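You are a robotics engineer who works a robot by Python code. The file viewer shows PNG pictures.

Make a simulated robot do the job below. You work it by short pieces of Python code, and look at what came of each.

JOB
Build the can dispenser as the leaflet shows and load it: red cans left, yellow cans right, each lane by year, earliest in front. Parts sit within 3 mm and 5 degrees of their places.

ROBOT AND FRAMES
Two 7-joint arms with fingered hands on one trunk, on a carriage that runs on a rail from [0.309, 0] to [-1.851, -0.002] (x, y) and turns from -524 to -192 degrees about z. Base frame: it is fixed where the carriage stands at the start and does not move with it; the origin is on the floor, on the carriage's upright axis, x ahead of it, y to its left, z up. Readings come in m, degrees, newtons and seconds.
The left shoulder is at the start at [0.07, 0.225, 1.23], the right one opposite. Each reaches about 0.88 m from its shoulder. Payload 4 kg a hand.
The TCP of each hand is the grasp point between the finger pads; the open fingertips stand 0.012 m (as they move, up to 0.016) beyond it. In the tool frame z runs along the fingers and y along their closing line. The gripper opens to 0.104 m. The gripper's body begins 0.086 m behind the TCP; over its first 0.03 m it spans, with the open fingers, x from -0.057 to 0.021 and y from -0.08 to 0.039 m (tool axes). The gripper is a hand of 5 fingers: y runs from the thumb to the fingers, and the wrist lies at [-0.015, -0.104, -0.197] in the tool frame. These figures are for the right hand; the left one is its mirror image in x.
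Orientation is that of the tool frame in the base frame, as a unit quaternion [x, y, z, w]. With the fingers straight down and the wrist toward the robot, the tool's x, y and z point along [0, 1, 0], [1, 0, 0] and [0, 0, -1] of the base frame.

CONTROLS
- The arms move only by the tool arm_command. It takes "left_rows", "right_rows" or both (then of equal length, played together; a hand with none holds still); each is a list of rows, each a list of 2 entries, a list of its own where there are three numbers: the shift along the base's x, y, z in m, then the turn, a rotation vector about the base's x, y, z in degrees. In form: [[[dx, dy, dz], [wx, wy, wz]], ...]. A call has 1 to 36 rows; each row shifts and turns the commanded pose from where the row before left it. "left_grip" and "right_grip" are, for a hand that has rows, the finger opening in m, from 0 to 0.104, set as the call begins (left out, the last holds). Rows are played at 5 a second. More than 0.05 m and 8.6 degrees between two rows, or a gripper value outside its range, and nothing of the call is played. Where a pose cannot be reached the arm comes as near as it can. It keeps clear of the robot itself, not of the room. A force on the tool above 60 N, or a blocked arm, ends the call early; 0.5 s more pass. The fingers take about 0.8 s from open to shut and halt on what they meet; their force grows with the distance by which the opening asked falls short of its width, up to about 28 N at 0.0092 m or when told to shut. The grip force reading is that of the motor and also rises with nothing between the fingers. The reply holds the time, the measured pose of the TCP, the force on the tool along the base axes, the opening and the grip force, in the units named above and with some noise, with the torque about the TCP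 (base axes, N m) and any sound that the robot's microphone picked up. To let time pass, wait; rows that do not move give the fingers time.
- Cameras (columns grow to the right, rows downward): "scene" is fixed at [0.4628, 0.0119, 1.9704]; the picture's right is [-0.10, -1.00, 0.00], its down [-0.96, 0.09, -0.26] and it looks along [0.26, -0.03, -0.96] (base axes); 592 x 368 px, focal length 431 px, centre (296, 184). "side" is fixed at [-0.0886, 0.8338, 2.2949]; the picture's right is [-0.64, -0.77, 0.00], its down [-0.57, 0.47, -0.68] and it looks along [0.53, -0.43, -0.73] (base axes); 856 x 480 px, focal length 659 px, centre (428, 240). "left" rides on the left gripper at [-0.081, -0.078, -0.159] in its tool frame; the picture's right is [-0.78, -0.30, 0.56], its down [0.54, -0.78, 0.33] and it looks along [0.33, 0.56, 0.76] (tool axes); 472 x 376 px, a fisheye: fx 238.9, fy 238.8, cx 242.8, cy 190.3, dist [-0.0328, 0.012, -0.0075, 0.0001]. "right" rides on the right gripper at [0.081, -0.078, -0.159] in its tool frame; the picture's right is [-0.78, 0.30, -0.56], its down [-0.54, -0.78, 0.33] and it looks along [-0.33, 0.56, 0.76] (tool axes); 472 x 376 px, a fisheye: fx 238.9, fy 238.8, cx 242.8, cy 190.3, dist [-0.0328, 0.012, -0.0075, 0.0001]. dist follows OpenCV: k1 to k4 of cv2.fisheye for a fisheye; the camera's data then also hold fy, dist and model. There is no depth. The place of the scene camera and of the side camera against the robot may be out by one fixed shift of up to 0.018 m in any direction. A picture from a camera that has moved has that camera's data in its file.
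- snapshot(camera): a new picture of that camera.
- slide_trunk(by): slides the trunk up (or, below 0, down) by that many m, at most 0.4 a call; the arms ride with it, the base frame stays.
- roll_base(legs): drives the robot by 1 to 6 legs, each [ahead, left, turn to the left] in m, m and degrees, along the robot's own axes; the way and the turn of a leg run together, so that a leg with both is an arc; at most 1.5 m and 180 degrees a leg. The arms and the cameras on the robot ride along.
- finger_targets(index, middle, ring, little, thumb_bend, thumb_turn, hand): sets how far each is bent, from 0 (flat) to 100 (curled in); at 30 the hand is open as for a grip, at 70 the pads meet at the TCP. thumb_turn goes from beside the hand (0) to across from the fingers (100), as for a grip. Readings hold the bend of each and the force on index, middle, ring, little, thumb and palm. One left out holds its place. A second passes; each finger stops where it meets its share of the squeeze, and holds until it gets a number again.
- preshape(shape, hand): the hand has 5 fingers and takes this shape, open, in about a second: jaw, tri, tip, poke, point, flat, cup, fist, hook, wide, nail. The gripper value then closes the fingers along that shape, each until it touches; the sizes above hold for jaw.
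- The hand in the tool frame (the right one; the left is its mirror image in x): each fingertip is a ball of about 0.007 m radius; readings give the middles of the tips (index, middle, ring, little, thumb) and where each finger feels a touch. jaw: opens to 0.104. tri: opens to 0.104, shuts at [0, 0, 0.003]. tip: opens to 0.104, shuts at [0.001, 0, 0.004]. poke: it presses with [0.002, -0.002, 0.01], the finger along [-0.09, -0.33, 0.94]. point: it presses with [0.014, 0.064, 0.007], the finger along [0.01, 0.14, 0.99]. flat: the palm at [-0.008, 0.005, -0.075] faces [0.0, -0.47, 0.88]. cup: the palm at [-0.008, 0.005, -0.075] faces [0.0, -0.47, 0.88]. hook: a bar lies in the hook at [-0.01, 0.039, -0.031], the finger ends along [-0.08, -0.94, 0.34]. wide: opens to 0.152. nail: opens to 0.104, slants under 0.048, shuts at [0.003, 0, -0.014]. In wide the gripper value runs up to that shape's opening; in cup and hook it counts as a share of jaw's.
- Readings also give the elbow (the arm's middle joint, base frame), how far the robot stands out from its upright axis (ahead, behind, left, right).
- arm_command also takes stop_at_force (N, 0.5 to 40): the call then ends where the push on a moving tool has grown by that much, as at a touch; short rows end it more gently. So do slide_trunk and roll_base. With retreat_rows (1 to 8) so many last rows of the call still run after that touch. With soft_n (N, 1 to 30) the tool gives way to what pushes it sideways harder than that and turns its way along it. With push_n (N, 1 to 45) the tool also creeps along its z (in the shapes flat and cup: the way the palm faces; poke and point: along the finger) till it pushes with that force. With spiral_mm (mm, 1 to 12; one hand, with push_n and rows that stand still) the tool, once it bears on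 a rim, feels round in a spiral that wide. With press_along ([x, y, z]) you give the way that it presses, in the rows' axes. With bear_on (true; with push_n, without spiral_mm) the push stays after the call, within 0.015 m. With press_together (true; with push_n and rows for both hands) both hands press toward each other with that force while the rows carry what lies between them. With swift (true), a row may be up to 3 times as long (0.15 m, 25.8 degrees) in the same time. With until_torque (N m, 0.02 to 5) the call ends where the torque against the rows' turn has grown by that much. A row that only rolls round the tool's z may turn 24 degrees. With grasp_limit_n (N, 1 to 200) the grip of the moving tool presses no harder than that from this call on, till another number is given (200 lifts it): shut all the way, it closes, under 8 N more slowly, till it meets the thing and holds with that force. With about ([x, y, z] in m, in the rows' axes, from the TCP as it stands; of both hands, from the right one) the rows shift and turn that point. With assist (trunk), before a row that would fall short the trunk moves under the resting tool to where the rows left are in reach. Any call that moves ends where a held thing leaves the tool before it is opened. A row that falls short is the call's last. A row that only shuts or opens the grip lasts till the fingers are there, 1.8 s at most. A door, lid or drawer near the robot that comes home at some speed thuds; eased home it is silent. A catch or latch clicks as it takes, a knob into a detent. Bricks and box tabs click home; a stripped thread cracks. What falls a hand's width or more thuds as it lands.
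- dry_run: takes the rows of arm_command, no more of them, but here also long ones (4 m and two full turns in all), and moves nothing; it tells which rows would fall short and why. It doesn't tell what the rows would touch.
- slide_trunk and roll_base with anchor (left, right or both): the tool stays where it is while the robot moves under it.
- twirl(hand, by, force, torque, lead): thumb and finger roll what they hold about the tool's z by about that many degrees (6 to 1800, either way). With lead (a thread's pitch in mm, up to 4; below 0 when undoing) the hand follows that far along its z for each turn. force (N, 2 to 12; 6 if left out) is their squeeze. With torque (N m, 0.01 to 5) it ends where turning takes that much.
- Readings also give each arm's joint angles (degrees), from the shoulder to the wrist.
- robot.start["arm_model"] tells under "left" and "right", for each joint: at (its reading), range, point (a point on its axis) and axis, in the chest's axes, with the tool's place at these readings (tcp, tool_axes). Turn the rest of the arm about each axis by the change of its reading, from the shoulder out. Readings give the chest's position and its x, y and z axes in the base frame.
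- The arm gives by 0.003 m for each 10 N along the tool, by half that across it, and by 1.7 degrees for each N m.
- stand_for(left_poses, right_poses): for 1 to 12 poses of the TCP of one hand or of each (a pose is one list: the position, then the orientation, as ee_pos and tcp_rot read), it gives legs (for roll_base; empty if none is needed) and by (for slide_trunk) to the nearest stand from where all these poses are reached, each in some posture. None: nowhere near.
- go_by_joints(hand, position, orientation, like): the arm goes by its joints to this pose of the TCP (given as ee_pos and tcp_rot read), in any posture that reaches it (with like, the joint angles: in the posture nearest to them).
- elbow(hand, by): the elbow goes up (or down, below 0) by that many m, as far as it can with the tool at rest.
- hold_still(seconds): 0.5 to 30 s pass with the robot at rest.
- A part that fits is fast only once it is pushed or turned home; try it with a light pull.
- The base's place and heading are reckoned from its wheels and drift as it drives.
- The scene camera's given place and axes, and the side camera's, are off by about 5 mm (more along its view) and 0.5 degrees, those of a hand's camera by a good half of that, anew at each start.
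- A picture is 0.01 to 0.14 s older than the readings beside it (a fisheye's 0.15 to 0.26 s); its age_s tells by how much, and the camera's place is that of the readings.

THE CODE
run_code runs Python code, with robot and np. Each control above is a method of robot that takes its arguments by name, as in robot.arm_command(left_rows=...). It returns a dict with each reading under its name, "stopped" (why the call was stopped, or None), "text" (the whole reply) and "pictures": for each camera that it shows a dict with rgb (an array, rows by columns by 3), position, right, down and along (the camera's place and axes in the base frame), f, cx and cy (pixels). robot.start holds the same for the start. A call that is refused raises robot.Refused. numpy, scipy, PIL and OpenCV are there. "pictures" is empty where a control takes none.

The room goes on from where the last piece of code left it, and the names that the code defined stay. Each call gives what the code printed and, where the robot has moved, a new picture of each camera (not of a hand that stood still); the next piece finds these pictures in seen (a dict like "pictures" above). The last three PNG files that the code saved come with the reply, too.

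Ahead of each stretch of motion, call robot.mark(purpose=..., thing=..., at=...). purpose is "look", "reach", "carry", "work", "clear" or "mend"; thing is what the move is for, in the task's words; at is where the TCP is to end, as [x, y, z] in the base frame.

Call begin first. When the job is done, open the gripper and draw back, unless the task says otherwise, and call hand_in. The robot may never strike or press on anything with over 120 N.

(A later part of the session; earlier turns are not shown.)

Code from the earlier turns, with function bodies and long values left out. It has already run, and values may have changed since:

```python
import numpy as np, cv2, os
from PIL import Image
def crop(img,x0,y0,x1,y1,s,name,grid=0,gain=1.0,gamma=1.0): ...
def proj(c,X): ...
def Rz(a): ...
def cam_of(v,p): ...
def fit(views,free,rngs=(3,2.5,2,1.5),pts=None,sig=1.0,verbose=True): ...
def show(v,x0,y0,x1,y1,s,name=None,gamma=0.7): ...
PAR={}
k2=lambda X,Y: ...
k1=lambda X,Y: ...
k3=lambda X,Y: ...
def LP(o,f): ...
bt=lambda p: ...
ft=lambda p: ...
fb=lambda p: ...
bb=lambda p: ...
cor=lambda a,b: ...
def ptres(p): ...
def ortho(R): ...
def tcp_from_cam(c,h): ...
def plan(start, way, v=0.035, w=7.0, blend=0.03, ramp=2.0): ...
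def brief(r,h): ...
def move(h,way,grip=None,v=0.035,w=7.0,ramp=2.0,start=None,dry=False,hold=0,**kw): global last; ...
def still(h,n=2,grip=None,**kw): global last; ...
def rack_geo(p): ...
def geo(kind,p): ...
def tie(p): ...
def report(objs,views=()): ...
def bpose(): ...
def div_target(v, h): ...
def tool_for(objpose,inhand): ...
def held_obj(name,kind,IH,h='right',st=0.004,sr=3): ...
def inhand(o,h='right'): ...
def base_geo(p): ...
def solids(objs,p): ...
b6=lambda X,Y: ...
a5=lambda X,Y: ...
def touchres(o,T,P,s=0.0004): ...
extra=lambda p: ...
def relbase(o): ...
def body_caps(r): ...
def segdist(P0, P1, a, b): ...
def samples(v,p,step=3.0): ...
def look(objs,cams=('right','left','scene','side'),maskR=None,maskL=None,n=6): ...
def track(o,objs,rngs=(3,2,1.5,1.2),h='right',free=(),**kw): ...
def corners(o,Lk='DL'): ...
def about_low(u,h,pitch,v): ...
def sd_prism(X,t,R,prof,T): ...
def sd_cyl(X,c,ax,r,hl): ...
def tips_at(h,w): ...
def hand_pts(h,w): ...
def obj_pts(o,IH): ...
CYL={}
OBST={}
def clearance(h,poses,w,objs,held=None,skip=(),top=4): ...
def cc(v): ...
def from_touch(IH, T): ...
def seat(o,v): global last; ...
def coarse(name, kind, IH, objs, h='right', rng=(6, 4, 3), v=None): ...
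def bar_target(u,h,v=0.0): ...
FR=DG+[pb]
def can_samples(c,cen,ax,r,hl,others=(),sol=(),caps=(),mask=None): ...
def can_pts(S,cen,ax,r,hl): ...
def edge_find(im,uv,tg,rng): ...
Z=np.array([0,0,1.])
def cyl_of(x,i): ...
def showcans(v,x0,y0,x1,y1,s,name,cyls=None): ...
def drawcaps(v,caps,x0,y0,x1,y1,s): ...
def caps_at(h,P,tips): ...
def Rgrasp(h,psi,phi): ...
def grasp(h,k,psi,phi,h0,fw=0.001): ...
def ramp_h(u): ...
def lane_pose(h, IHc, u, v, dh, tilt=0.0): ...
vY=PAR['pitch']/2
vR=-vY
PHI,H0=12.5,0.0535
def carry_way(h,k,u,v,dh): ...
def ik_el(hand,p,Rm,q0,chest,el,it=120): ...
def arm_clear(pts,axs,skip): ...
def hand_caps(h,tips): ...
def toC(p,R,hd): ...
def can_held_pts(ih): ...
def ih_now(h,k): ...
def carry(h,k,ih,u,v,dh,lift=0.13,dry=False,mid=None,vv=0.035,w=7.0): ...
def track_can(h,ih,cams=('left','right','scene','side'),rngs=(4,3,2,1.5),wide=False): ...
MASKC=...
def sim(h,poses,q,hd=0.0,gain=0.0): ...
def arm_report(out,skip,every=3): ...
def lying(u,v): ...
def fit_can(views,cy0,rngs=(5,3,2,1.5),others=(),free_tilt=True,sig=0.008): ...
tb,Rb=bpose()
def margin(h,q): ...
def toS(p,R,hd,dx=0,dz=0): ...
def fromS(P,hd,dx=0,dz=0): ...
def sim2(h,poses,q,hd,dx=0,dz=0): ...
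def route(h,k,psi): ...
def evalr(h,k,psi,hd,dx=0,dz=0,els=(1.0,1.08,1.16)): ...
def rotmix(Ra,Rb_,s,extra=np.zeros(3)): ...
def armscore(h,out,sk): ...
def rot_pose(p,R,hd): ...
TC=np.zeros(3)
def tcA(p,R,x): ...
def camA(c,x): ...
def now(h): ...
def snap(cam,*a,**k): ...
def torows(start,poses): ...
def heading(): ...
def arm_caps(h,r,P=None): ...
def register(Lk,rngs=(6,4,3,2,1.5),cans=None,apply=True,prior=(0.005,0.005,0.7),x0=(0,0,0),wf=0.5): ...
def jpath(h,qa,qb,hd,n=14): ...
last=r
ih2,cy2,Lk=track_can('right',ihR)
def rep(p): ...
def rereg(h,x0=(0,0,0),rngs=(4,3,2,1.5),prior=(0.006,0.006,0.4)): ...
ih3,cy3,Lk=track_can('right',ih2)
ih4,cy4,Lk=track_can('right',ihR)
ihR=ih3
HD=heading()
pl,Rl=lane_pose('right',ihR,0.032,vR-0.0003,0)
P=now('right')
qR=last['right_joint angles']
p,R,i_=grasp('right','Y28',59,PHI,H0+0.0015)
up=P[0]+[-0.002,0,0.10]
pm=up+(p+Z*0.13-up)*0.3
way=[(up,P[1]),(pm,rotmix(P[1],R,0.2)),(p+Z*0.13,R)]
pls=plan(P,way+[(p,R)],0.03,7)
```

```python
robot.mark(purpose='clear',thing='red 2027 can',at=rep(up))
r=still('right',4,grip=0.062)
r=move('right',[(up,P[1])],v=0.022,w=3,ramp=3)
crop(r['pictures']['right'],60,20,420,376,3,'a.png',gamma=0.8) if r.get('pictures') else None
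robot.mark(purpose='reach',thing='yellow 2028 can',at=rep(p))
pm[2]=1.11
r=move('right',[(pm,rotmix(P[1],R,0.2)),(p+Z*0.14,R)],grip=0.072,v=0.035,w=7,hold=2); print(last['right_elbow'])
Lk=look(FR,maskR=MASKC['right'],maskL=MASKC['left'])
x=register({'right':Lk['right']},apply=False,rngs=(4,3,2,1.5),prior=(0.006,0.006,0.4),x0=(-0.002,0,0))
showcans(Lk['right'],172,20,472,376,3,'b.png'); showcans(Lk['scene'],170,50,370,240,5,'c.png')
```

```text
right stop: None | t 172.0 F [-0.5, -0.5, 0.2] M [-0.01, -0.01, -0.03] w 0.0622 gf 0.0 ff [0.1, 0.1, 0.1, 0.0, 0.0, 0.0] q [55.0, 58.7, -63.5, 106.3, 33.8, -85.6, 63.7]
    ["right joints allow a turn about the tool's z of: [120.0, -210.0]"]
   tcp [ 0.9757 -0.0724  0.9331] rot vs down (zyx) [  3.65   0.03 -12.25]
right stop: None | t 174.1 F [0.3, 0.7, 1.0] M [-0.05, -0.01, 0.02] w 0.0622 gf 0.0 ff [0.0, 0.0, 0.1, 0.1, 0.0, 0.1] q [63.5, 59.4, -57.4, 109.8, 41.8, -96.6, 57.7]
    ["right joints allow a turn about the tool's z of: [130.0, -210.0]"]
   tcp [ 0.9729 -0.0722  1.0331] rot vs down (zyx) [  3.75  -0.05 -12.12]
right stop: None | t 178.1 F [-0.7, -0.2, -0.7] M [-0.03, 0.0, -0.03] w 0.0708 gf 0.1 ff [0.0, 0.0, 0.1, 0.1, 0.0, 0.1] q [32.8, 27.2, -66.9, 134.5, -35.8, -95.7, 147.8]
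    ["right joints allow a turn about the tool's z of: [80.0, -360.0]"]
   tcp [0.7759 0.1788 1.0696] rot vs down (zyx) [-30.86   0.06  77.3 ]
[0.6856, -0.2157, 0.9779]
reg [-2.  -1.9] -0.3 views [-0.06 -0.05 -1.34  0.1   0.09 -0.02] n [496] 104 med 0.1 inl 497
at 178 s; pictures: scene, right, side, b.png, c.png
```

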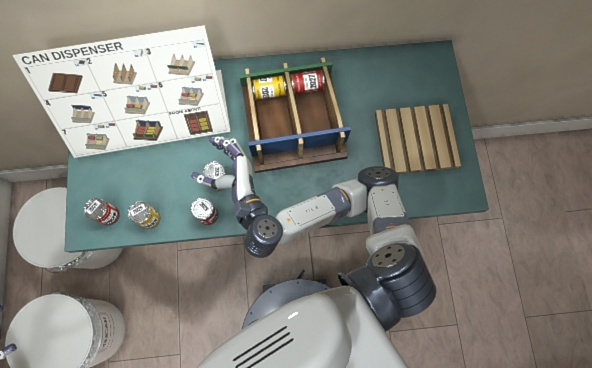

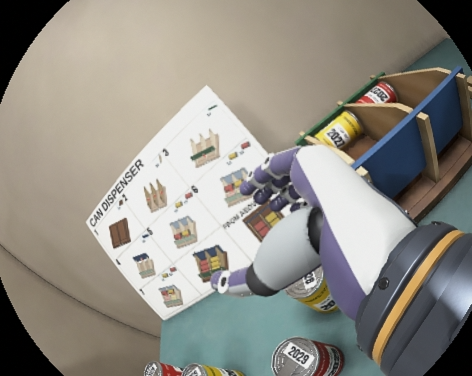

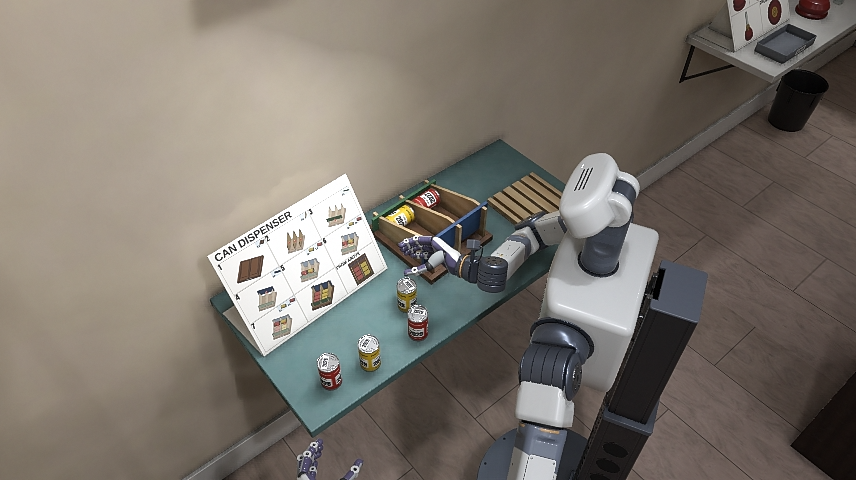

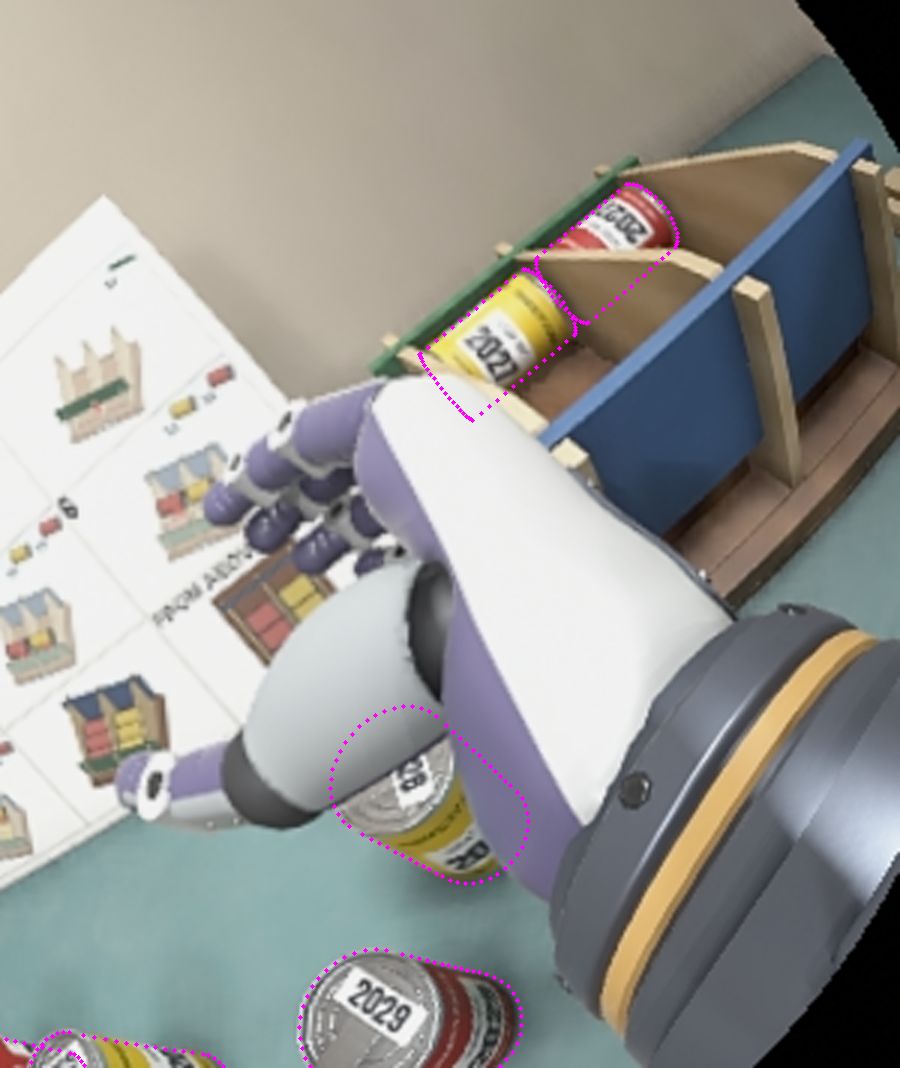

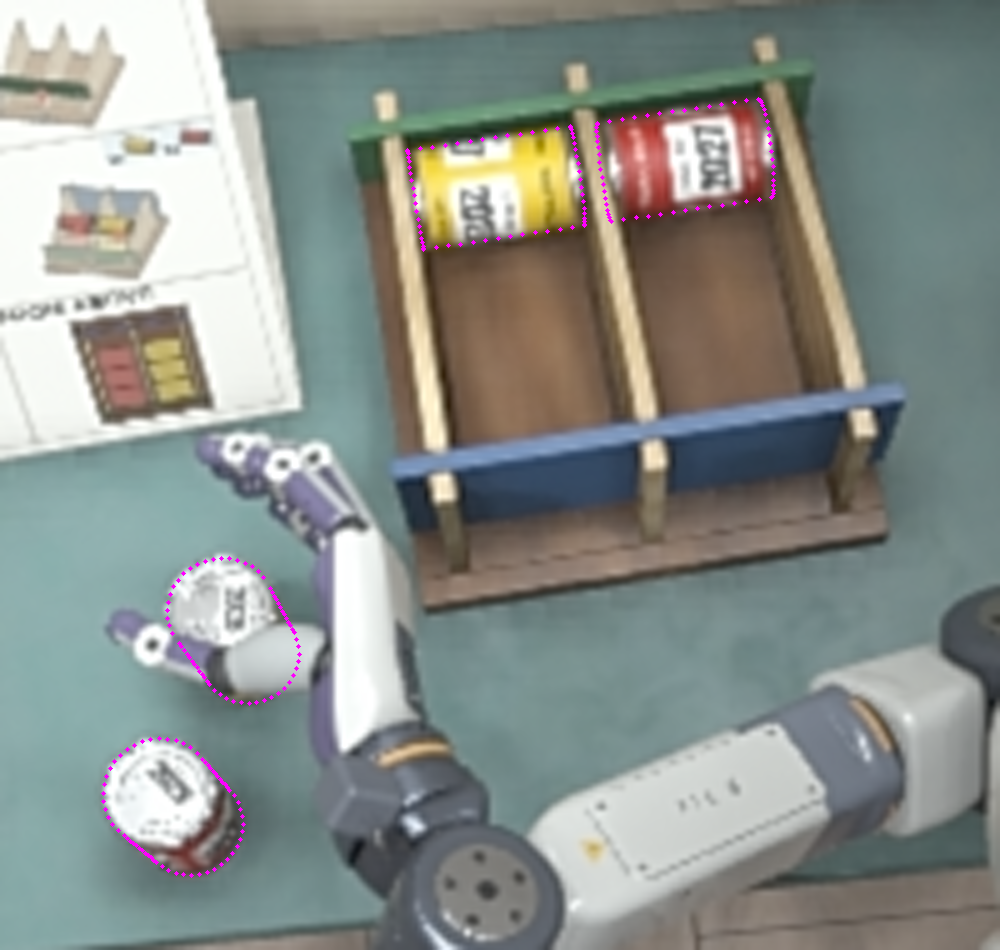

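```python
TC[:]=(0.0005,-0.0003,-0.12); HD=heading(); ch=np.array([0.3034+TC[0],0.0005,1.232])
qR=last['right_joint angles']; P=now('right')
o=sim('right',[P],qR,hd=HD)[0]; pts,axs=o[1],o[2]; print(pts[3],axs[3],last['right_elbow'])
def drum(cen,ax,r,h0,h1):
    e1=np.cross(ax,[0.3,0.2,0.9]); e1/=np.linalg.norm(e1); e2=np.cross(ax,e1)
    return np.array([cen+ax*s+r*(np.cos(a)*e1+np.sin(a)*e2) for s in (h0,h1) for a in np.linspace(0,6.28,60)])
def ov(v,X,x0,y0,x1,y1,s,name):
    big=crop(v['c'],x0,y0,x1,y1,s,None,gamma=0.8); c=cam_of(v,PAR)
    for u in proj(c,X): cv2.circle(big,(int((u[0]-x0+0.5)*s),int((u[1]-y0+0.5)*s)),2,(255,0,255),-1)
    Image.fromarray(big).save(name)
X=drum(pts[3],axs[3],0.043,-0.055,0.055)
ov(Lk['scene'],X,320,140,440,260,7,'a.png'); ov(Lk['side'],X,490,180,600,290,8,'b.png'); ov(Lk['left'],X,330,220,450,340,7,'c.png')
p,R,i_=grasp('right','Y28',59,PHI,H0+0.0015)
out=sim('right',plan(P,[(p,R)],0.02,5),qR,hd=HD); arm_report(out,['Y28'],2)
for o in out[::2]+out[-1:]: print(round(float(sd_prism(drum(o[1][3],o[2][3],0.043,-0.055,0.055),*OBST['table']).min())*1e3),end=' ')
```

```text
[ 0.6865 -0.2154  0.9754] [ 0.7598 -0.0093  0.6501] [0.6856, -0.2157, 0.9779]
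0 [ 32.  28. -67. 134. -36. -95. 149.] err 0.000 elbow [ 0.68 -0.22  0.97] (28, 'table') (52, 'table', 'forearm')
2 [ 30.  29. -69. 131. -40. -91. 153.] err 0.000 elbow [ 0.67 -0.23  0.97] (23, 'table') (47, 'table', 'forearm')
4 [ 27.  30. -72. 126. -43. -87. 159.] err 0.000 elbow [ 0.66 -0.24  0.96] (18, 'table') (42, 'table', 'forearm')
6 [ 24.  30. -74. 120. -47. -84. 165.] err 0.000 elbow [ 0.65 -0.25  0.96] (13, 'table') (37, 'table', 'forearm')
8 [ 24.  30. -74. 117. -49. -83. 167.] err 0.000 elbow [ 0.65 -0.25  0.96] (10, 'table') (33, 'table', 'drum')
28 24 19 16 16 16
at 178 s; pictures: a.png, b.png, c.png
```

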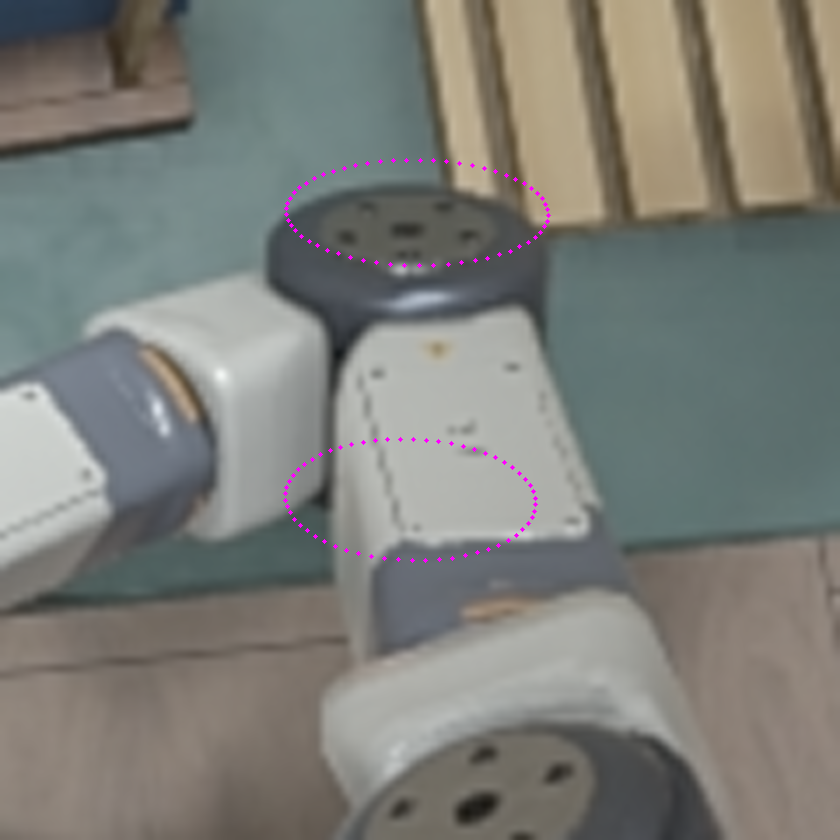

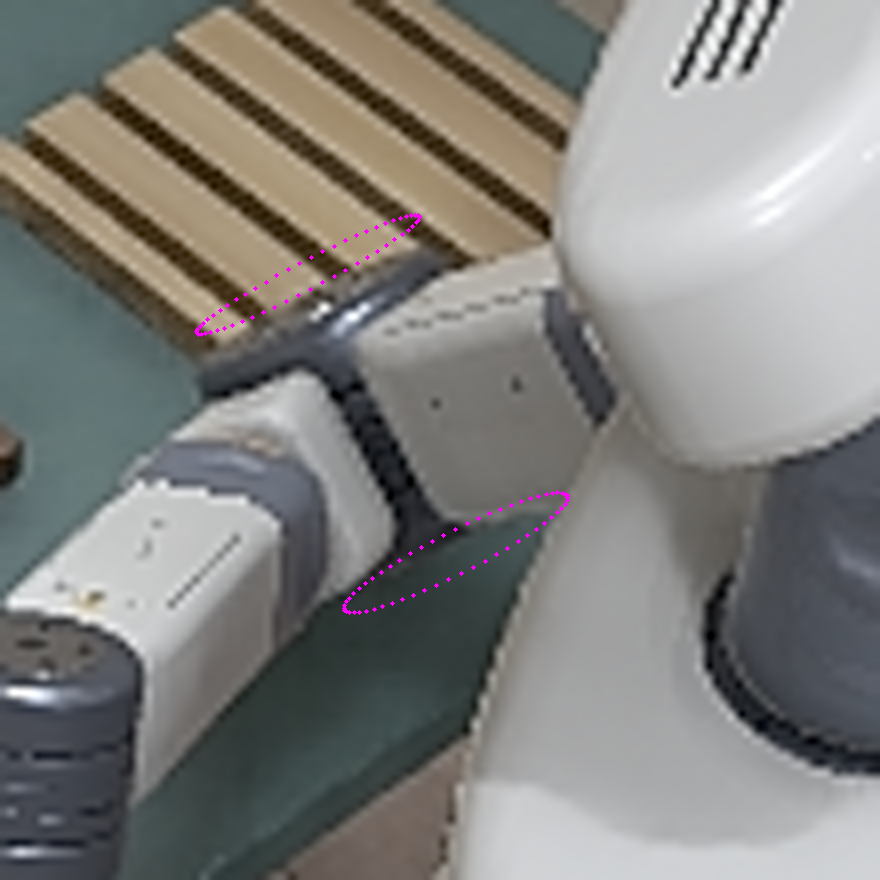

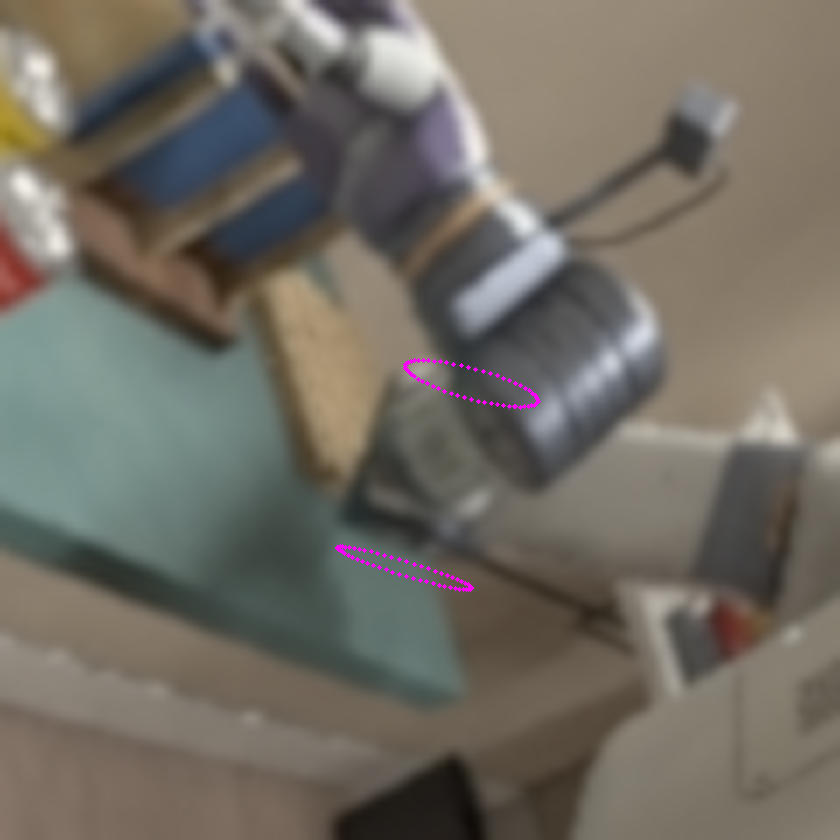

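```python
r=move('right',[(p+Z*0.12,R),(p+Z*0.04,R)],v=0.022,w=5)
r=move('right',[(p,R)],v=0.005,w=2,ramp=1,stop_at_force=3.5); print(last['right_elbow'],now('right')[0]-p)
if r['stopped'] is None:
    r=still('right',7,grip=0.0,grasp_limit_n=16); print(last['right_touch'])
    ihR=ih_now('right','Y28'); print(ihR)
    ih2,cy2,Lk=track_can('right',ihR); print(ih2)
    showcans(Lk['right'],160,130,340,320,5,'a.png',[cy2])
    qR=last['right_joint angles']; P=now('right')
    for u in (-0.010,-0.015,-0.02):
        pl,Rl=lane_pose('right',ihR,u,vY,0.002)
        print(u,clearance('right',[(pl+Z*z,Rl) for z in np.arange(0,0.12,0.01)],0.063,FR,skip=['Y28'],top=5))
```

```text
right stop: None | t 180.0 F [-0.1, 0.6, -1.1] M [0.04, 0.02, -0.02] w 0.0708 gf 0.1 ff [0.1, 0.0, 0.0, 0.0, 0.0, 0.0] q [22.1, 29.3, -69.0, 122.7, -46.9, -82.9, 160.1]
    ["right joints allow a turn about the tool's z of: [100.0, -350.0]"]
   tcp [0.7783 0.1775 0.9712] rot vs down (zyx) [-30.89   0.34  77.78]
right stop: None | t 182.4 F [0.1, -0.8, 0.0] M [0.0, -0.02, 0.0] w 0.0708 gf 0.1 ff [0.0, 0.0, 0.1, 0.0, 0.1, 0.1] q [15.9, 27.7, -66.2, 116.9, -52.6, -76.7, 162.8]
    ["right joints allow a turn about the tool's z of: [110.0, -340.0]"]
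   tcp [0.776  0.1781 0.9307] rot vs down (zyx) [-30.89  -0.27  77.57]
[0.6164, -0.2547, 0.9416] [-0.0014  0.0003 -0.0003]
right stop: None | t 184.8 F [1.0, 0.3, 0.8] M [-0.05, -0.03, 0.01] w 0.0445 gf 15.7 ff [8.0, 4.8, 2.5, 0.1, 15.3, 0.0] q [16.0, 27.8, -66.2, 116.9, -52.6, -76.7, 162.7]
    ["right joints allow a turn about the tool's z of: [110.0, -340.0]"]
   tcp [0.7782 0.178  0.9295] rot vs down (zyx) [-30.87  -0.41  77.52]
[[0.0063, 0.0252, 0.0023], [-0.0115, 0.0249, 0.0035], [-0.0284, 0.0246, 0.0018], None, [-0.0004, -0.0272, 0.0008]]
(array([-0.0101, -0.001 ,  0.0007]), array([ 0.9764,  0.0071, -0.216 ]))
can rel base mm [-145.4  218.3   20.2] yaw 102.1 tilt 88.8 n [52, 26, 41, 56] res 0.41 moved [-0.7 -0.6 -0.3]
  view left62 [0.0, -0.0, 0.0] [-0.02, -0.0, -0.0]
  view right62 [-2.1, -1.8, -0.4] [-0.01, 0.06, -0.14]
(array([-0.0106, -0.0013, -0.0001]), array([ 0.9729, -0.0073, -0.2309]))
-0.01 [(4.3, 'Y27L', 'index1', 0), (4.9, 'p1', 'thumb0', 0), (11.8, 'p2', 'little2', 0), (13.0, 'base', 'thumb2', 0), (33.6, 'pb', 'wrist', 0)]
-0.015 [(4.6, 'p1', 'thumb0', 0), (9.1, 'Y27L', 'index1', 0), (11.8, 'p2', 'little2', 0), (13.0, 'base', 'thumb2', 0), (29.4, 'pb', 'thumb0', 0)]
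-0.02 [(4.5, 'p1', 'thumb0', 0), (11.8, 'p2', 'little2', 0), (13.0, 'base', 'thumb2', 0), (13.9, 'Y27L', 'index1', 0), (24.4, 'pb', 'thumb0', 0)]
at 185 s; pictures: scene, right, side, a.png
```

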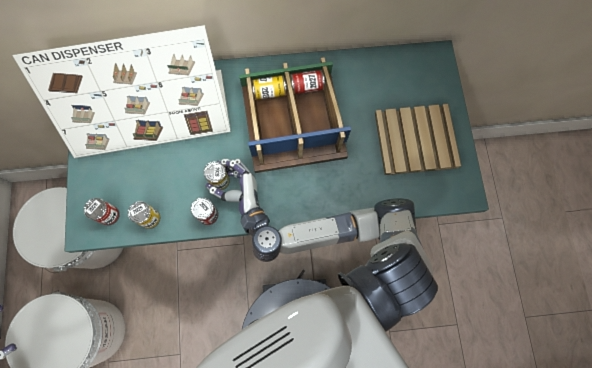

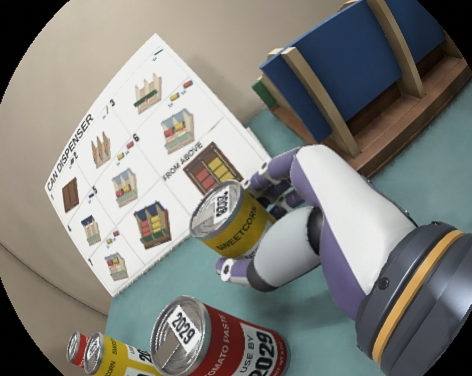

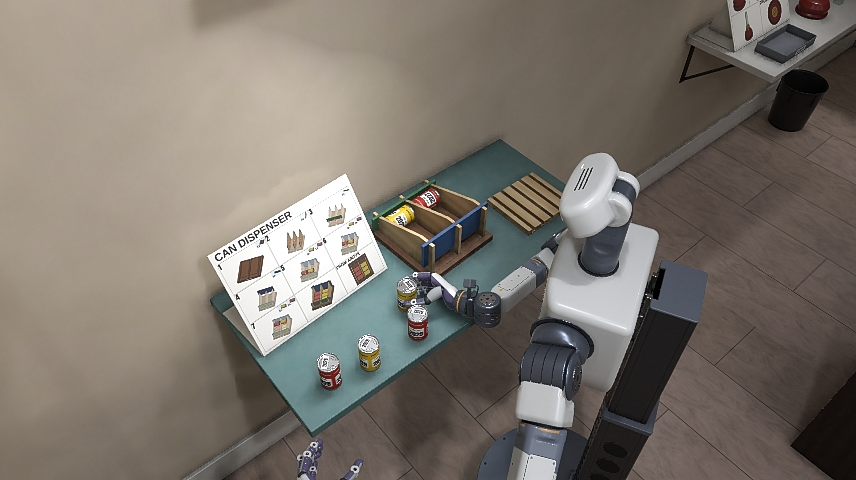

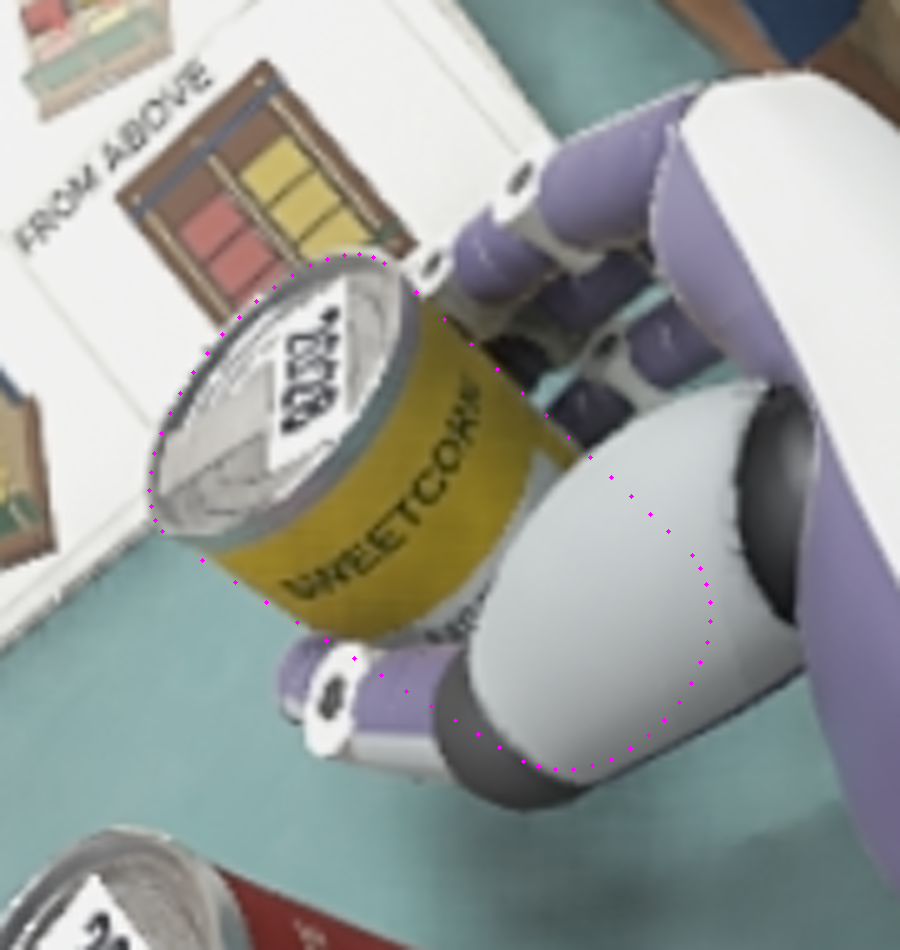

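```python
CYL.pop('Y28'); ihR=ih2; P=now('right')
pl,Rl=lane_pose('right',ihR,-0.014,vY,0.098)
top=P[0]+Z*0.145; pm=top+(pl-top)*0.6; pm[2]=1.115
way=[(top,P[1]),(pm,rotmix(P[1],Rl,0.7)),(pl+Z*0.025,Rl),(pl,Rl)]
pls=plan(P,way,0.033,7,ramp=3); cl=clearance('right',pls[3:],0.052,FR,held=can_held_pts(ihR),top=5); print(len(pls),cl)
arm_report(sim('right',pls+[(pl-Z*0.098,Rl)],qR,hd=HD),[],3)
d=robot.dry_run(right_rows=torows(P,pls+[(pl-Z*0.05,Rl),(pl-Z*0.098,Rl)]))['text']; print(d)
if 'every row is in reach' in d and cl[0][0]>8:
    robot.mark(purpose='carry',thing='yellow 2028 can',at=rep(pl-Z*0.098))
    r=move('right',way,v=0.033,w=7,ramp=3,hold=2); print(last['right_touch'],last['right_elbow'])
    rereg('right',x0=(0.001,0.001,0.1))
    ih3,cy3,Lk=track_can('right',ihR); print(ih3)
    showcans(Lk['right'],130,80,380,340,4,'a.png',[cy3]); showcans(Lk['side'],370,150,510,290,7,'b.png',[cy3]); show(Lk['right'],60,20,420,376,3,'c.png')
```

```text
22 [(17.7, 'p1', 'held', 18), (17.8, 'p2', 'held', 18), (29.3, 'pb', 'ring0', 0), (42.9, 'R29', 'held', 0), (71.2, 'base', 'little0', 0)]
0 [ 16.  28. -66. 118. -52. -77. 162.] err 0.000 elbow [ 0.62 -0.25  0.94] (-5, 'table') (19, 'table', 'forearm')
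3 [ 20.  27. -63. 128. -45. -83. 151.] err 0.000 elbow [ 0.63 -0.24  0.94] (-3, 'table') (21, 'table', 'forearm')
6 [ 29.  26. -56. 137. -29. -93. 133.] err 0.000 elbow [ 0.67 -0.22  0.96] (17, 'table') (41, 'table', 'forearm')
9 [  39.   30.  -47.  139.   -3. -103.  114.] err 0.000 elbow [ 0.72 -0.22  1.01] (60, 'table') (84, 'table', 'forearm')
12 [  50.   33.  -41.  133.   18. -113.   97.] err 0.000 elbow [ 0.75 -0.22  1.05] (109, 'table') (133, 'table', 'forearm')
15 [  67.   40.  -53.  123.   38. -113.   89.] err 0.000 elbow [ 0.79 -0.24  1.14] (192, 'table') (216, 'table', 'forearm')
18 [  70.   43.  -60.  113.   40. -112.   72.] err 0.000 elbow [ 0.79 -0.25  1.15] (204, 'table') (228, 'table', 'forearm')
21 [  68.   43.  -63.  110.   38. -110.   67.] err 0.000 elbow [ 0.79 -0.25  1.14] (198, 'table') (222, 'table', 'forearm')
22 [  59.   43.  -68.  108.   30. -100.   72.] err 0.000 elbow [ 0.77 -0.26  1.11] (159, 'table') (178, 'leaflet', 'drum')
every row is in reach
right fingertips at the last pose, as now bent (base frame): [[0.947, 0.037, 0.932], [0.948, 0.021, 0.936], [0.949, 0.005, 0.944], [0.947, -0.006, 0.959], [0.887, 0.029, 0.934]]
right stop: None | t 189.7 F [-0.1, 0.7, -2.0] M [0.03, -0.02, 0.04] w 0.0444 gf 16.2 ff [8.0, 4.8, 2.0, 0.0, 15.1, 0.0] q [73.1, 44.5, -69.3, 110.6, 41.5, -107.9, 71.1]
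    ["right joints allow a turn about the tool's z of: [110.0, -220.0]"]
   tcp [0.9193 0.0287 1.0353] rot vs down (zyx) [  3.15  -0.12 -13.45]
[[0.0063, 0.0246, 0.0031], [-0.0111, 0.0242, 0.0024], [-0.0264, 0.025, 0.0004], None, [0.0002, -0.0271, 0.0027]] [0.7925, -0.2593, 1.1664]
reg [-0.7  0.1] 0.08 views [-0.02  0.    0.5  -0.01  0.01  0.01] n [776] 0 med 0.21 inl 447
TC [-0.0002 -0.0002 -0.0356]
can rel base mm [-14.   54.1 138.6] yaw -0.2 tilt 2.4 n [54, 28, 20] res 0.34 moved [-0.   2.  -0.2]
  view left64 [-0.1, -0.0, -0.1] [0.02, 0.03, -0.04]
  view right64 [0.1, 0.0, 0.6] [0.01, 0.03, -0.0]
(array([-0.0087, -0.0012, -0.0003]), array([ 0.9619, -0.006 , -0.2735]))
at 190 s; pictures: scene, right, side, a.png, b.png, c.png
```

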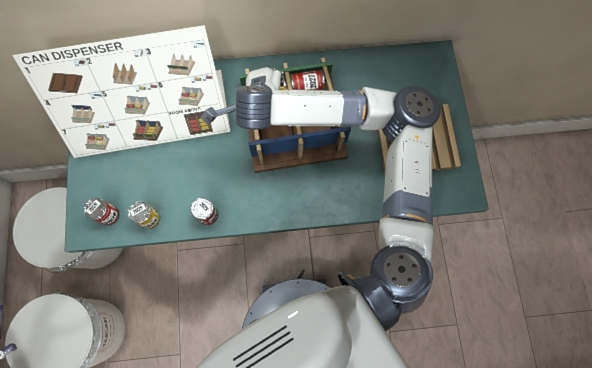

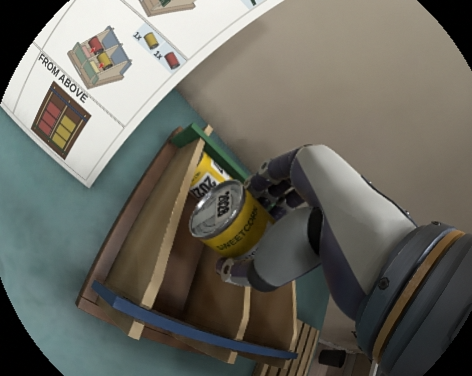

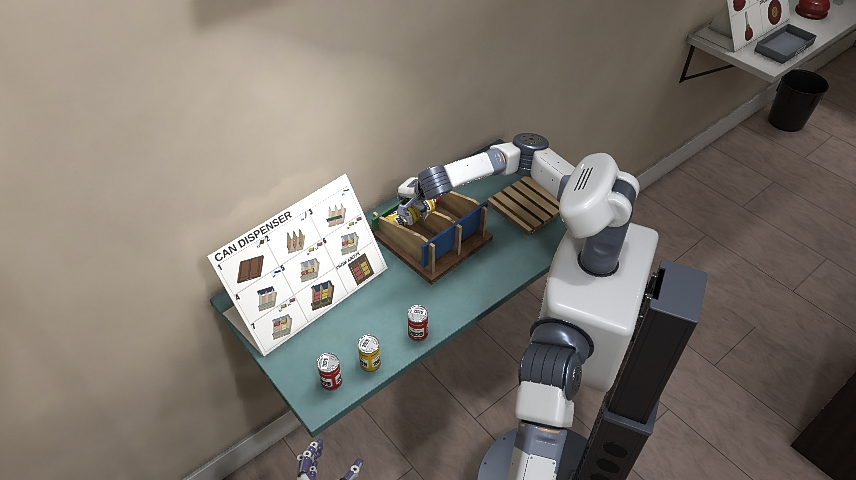

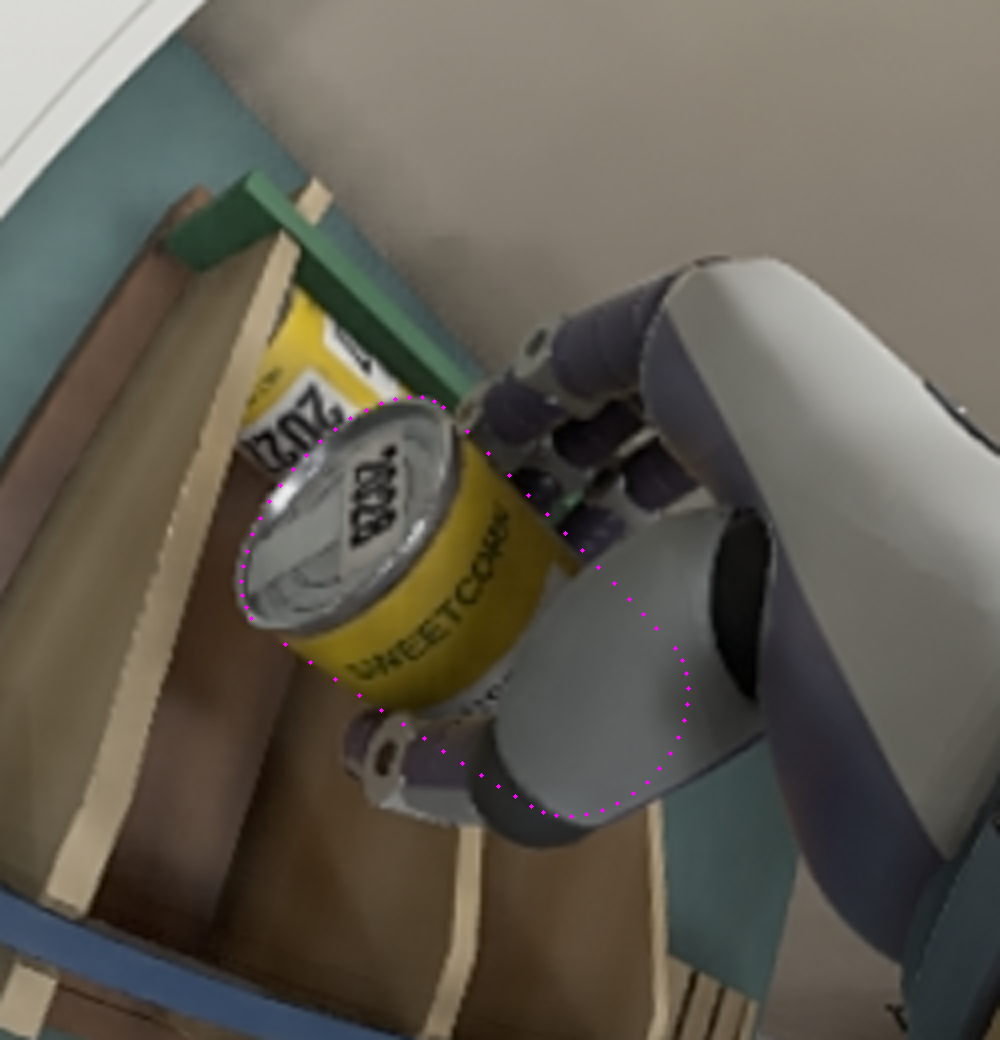

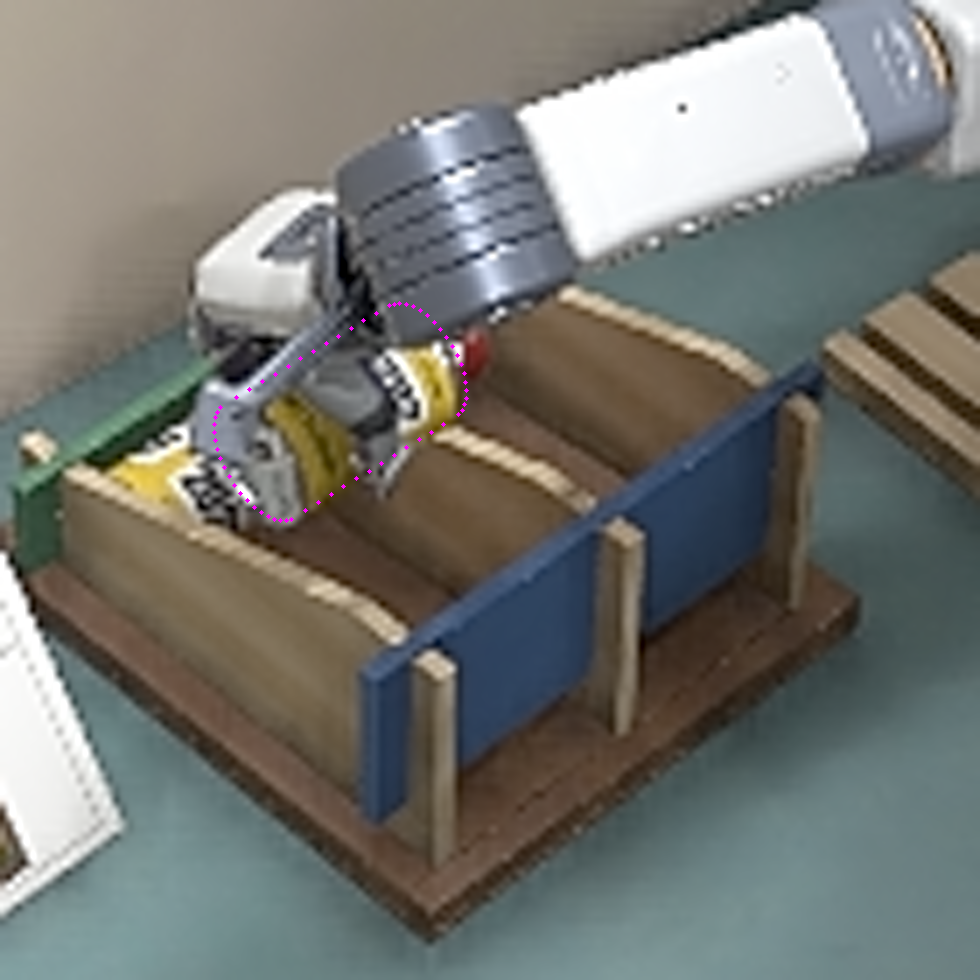

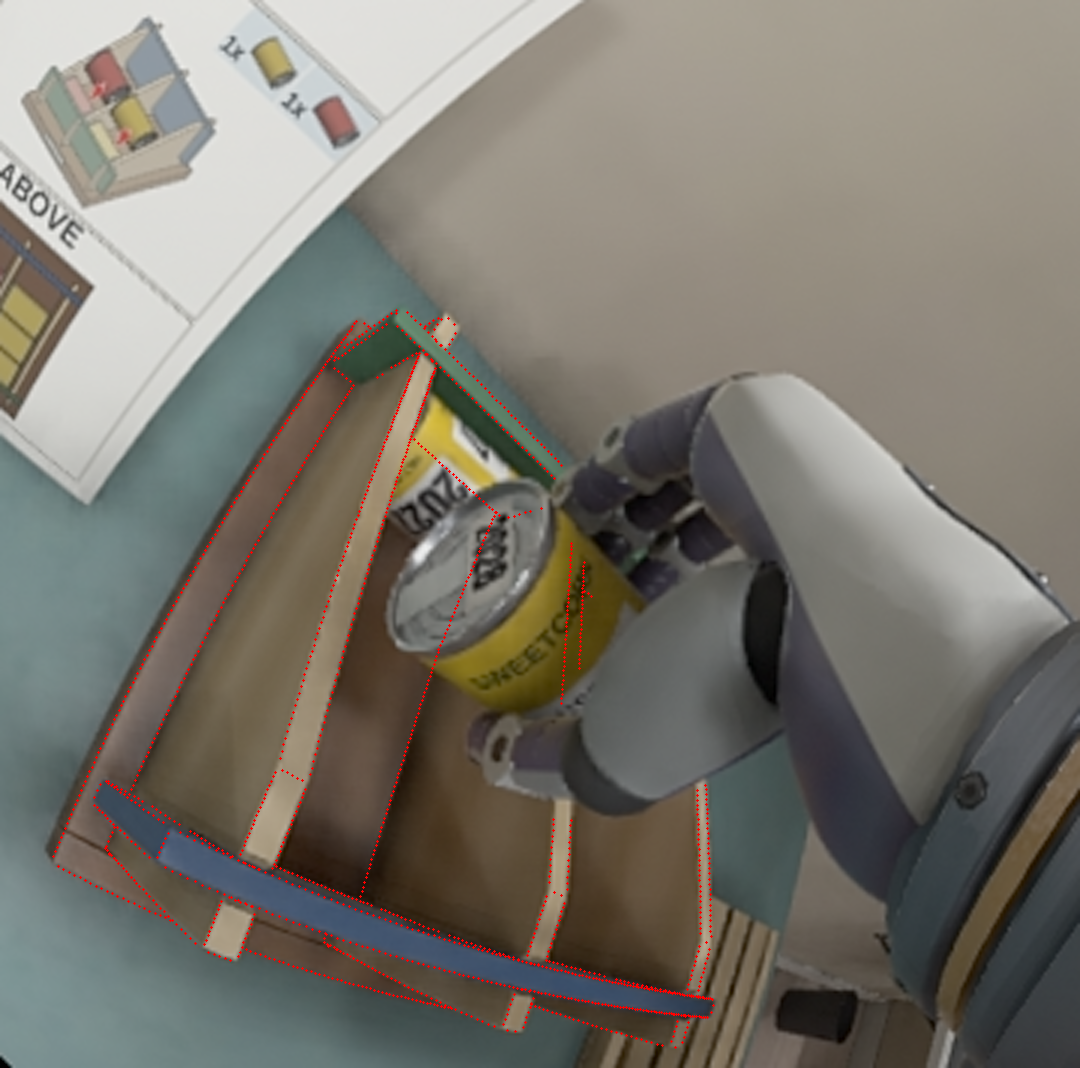

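```python
a_=ih3[1]*0.3+ihR[1]*0.7; ihR=(ih3[0],a_/np.linalg.norm(a_)); HD=heading(); ch=np.array([0.3034+TC[0],0.0005,1.232])
pl,Rl=lane_pose('right',ihR,-0.014,vY-0.0002,0)
pls=plan(now('right'),[(pl+Z*0.09,Rl),(pl,Rl)],0.01,5); cl=clearance('right',pls,0.052,FR,top=4); print(cl); print(clearance('right',[(pl+Z*z,Rl) for z in np.arange(0.002,0.1,0.01)],0.063,FR,top=4))
if cl[0][0]>3:
    robot.mark(purpose='carry',thing='yellow 2028 can',at=rep(pl))
    r=move('right',[(pl+Z*0.09,Rl),(pl-Z*0.002,Rl)],v=0.006,w=2,ramp=1,stop_at_force=3.0)
    print(now('right')[0]-pl)
```

```text
[(3.8, 'p1', 'thumb0', 11), (10.0, 'p2', 'little2', 11), (10.1, 'Y27L', 'index1', 11), (10.7, 'base', 'thumb2', 11)]
[(4.0, 'p1', 'thumb0', 0), (7.3, 'Y27L', 'index1', 0), (10.1, 'p2', 'little2', 0), (12.1, 'base', 'thumb2', 0)]
right stop: stopped in row 18 (right hand): the force on the tool changed by as much as was asked; the commanded pose now lies on the row's line, as far along as the tool got | t 194.6 F [-0.1, 1.1, -1.1] M [0.0, 0.02, 0.02] w 0.0443 gf 15.7 ff [8.0, 5.4, 2.6, 0.1, 16.1, 0.1] q [64.1, 44.7, -74.4, 108.1, 32.9, -99.2, 75.1]
    ["right joints allow a turn about the tool's z of: [100.0, -230.0]", "stopped in row 18 (right hand): the force on the tool changed by as much as was asked; the commanded pose now lies on the row's line, as far along as the tool got"]
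   tcp [0.9185 0.0257 0.9406] rot vs down (zyx) [  3.33  -0.1  -13.89]
[-0.0002 -0.0007  0.0046]
at 195 s; pictures: scene, right, side
```

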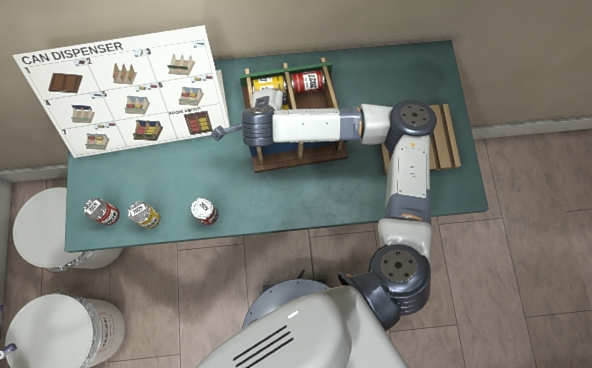

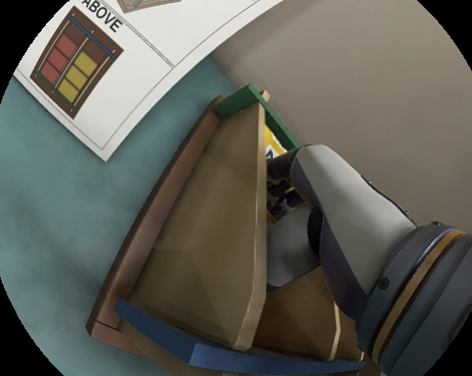

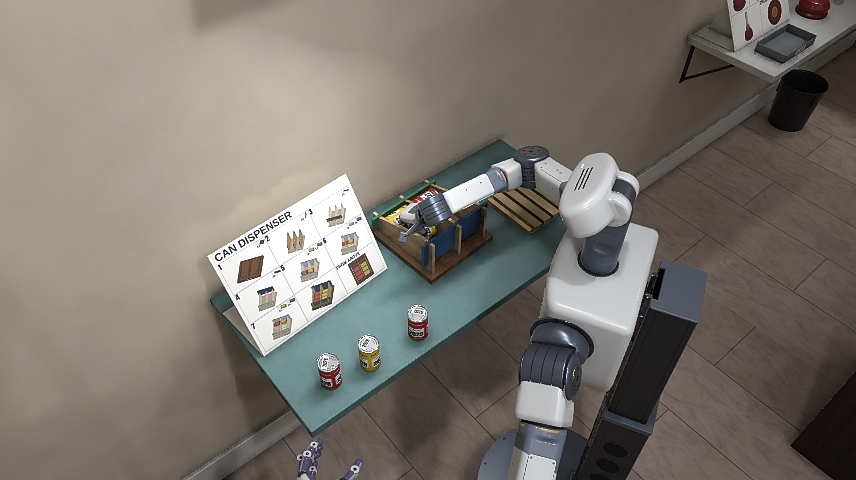

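```python
P=now('right'); qR=last['right_joint angles']
print(clearance('right',[(P[0]+Z*z,P[1]) for z in np.arange(0,0.1,0.01)],0.063,FR,top=4))
park=np.array([0.885,-0.14,1.11]); Rp=Rz(8)@P[1]
way=[(P[0]+Z*0.125,P[1]),(park,Rp)]
pls=plan(P,way,0.028,5,ramp=3); print(clearance('right',pls[5:],0.063,FR,top=4)); arm_report(sim('right',pls,qR,hd=HD),[],3)
print('turn',clearance('right',[rot_pose(park,Rp,-a) for a in np.arange(0,30,3)],0.063,FR,top=3),rot_pose(park,Rp,-27)[0])
robot.mark(purpose='clear',thing='yellow 2028 can',at=rep(park))
r=still('right',4,grip=0.063)
r=move('right',way,v=0.028,w=5,ramp=3,hold=1)
CYL['Y28L']=lying(0.0235,vY); CYL['Y28L']=(CYL['Y28L'][0]+Z*0.003,)+CYL['Y28L'][1:]
Lk=look(FR,maskR=MASKC['right'],maskL=MASKC['left'])
fit([Lk['right']],[Lk['right']['name']],rngs=(4,3,2,1.5))
showcans(Lk['right'],20,20,320,300,3,'a.png'); showcans(Lk['scene'],220,40,380,190,6,'b.png'); showcans(Lk['side'],370,150,510,290,7,'c.png')
for k in ('Y27L','R27L','Y28L'):
    c_=fit_can([Lk['right'],Lk['scene'],Lk['side']],CYL[k],rngs=(3,2,1.5),sig=0.005); print(k,(Rb.T@(c_[0]-tb)*1e3).round(1))
```

```text
[(5.4, 'p1', 'thumb0', 0), (8.6, 'Y27L', 'index1', 0), (9.3, 'p2', 'little2', 0), (14.6, 'base', 'thumb2', 0)]
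[(54.4, 'pb', 'thumb2', 0), (56.4, 'p2', 'thumb2', 0), (60.5, 'p1', 'thumb2', 0), (84.0, 'p3', 'thumb2', 5)]
0 [  65.   45.  -74.  108.   34. -100.   75.] err 0.000 elbow [ 0.78 -0.27  1.13] (183, 'table') (182, 'leaflet', 'drum')
3 [  70.   45.  -71.  110.   39. -105.   72.] err 0.000 elbow [ 0.78 -0.26  1.15] (207, 'table') (212, 'leaflet', 'drum')
6 [  75.   49.  -66.  115.   45. -110.   67.] err 0.000 elbow [ 0.78 -0.29  1.18] (234, 'table') (258, 'table', 'forearm')
9 [  75.   65.  -61.  124.   52. -105.   61.] err 0.000 elbow [ 0.74 -0.36  1.2 ] (252, 'table') (276, 'table', 'forearm')
12 [ 74.  78. -57. 129.  58. -98.  54.] err 0.000 elbow [ 0.7  -0.42  1.22] (271, 'table') (295, 'table', 'forearm')
13 [ 74.  79. -57. 129.  59. -98.  54.] err 0.000 elbow [ 0.69 -0.43  1.22] (273, 'table') (297, 'table', 'forearm')
turn [(90.9, 'p3', 'thumb2', 0), (91.5, 'pb', 'thumb2', 0), (133.2, 'p2', 'index2', 0)] [ 0.758  -0.3889  1.11  ]
right stop: None | t 196.1 F [-0.6, -0.5, 0.8] M [0.03, 0.04, 0.03] w 0.065 gf 0.1 ff [0.0, 0.3, 0.0, 0.0, 0.3, 0.1] q [64.0, 44.8, -74.4, 108.1, 32.9, -99.2, 75.1]
    ["right joints allow a turn about the tool's z of: [100.0, -230.0]"]
   tcp [0.9186 0.0255 0.9405] rot vs down (zyx) [  3.32  -0.1  -13.86]
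right stop: None | t 199.3 F [0.0, -0.2, 0.2] M [0.01, -0.01, -0.02] w 0.0647 gf 0.1 ff [0.0, 0.0, 0.0, 0.0, 0.0, 0.1] q [71.5, 78.5, -55.2, 129.9, 58.6, -98.0, 53.5]
    ["right joints allow a turn about the tool's z of: [30.0, -220.0]"]
   tcp [ 0.8836 -0.1401  1.1101] rot vs down (zyx) [ 11.75  -0.09 -14.02]
right65 992 med|r| 0.19; 
n [59, 63, 37] res 0.28 moved [ 2.3  0.5 -2.3] [3.9 4.1]
Y27L [77.3 51.2 28.9]
n [50, 36, 36] res 0.24 moved [-0.5  1.   0.9] [-1.4 -2. ]
R27L [ 74.6 -49.9  32.2]
n [62, 64, 35] res 0.28 moved [ 1.2  0.1 -5.7] [-0.4 -0.9]
Y28L [24.7 51.  32.4]
at 199 s; pictures: scene, right, side, a.png, b.png, c.png
```

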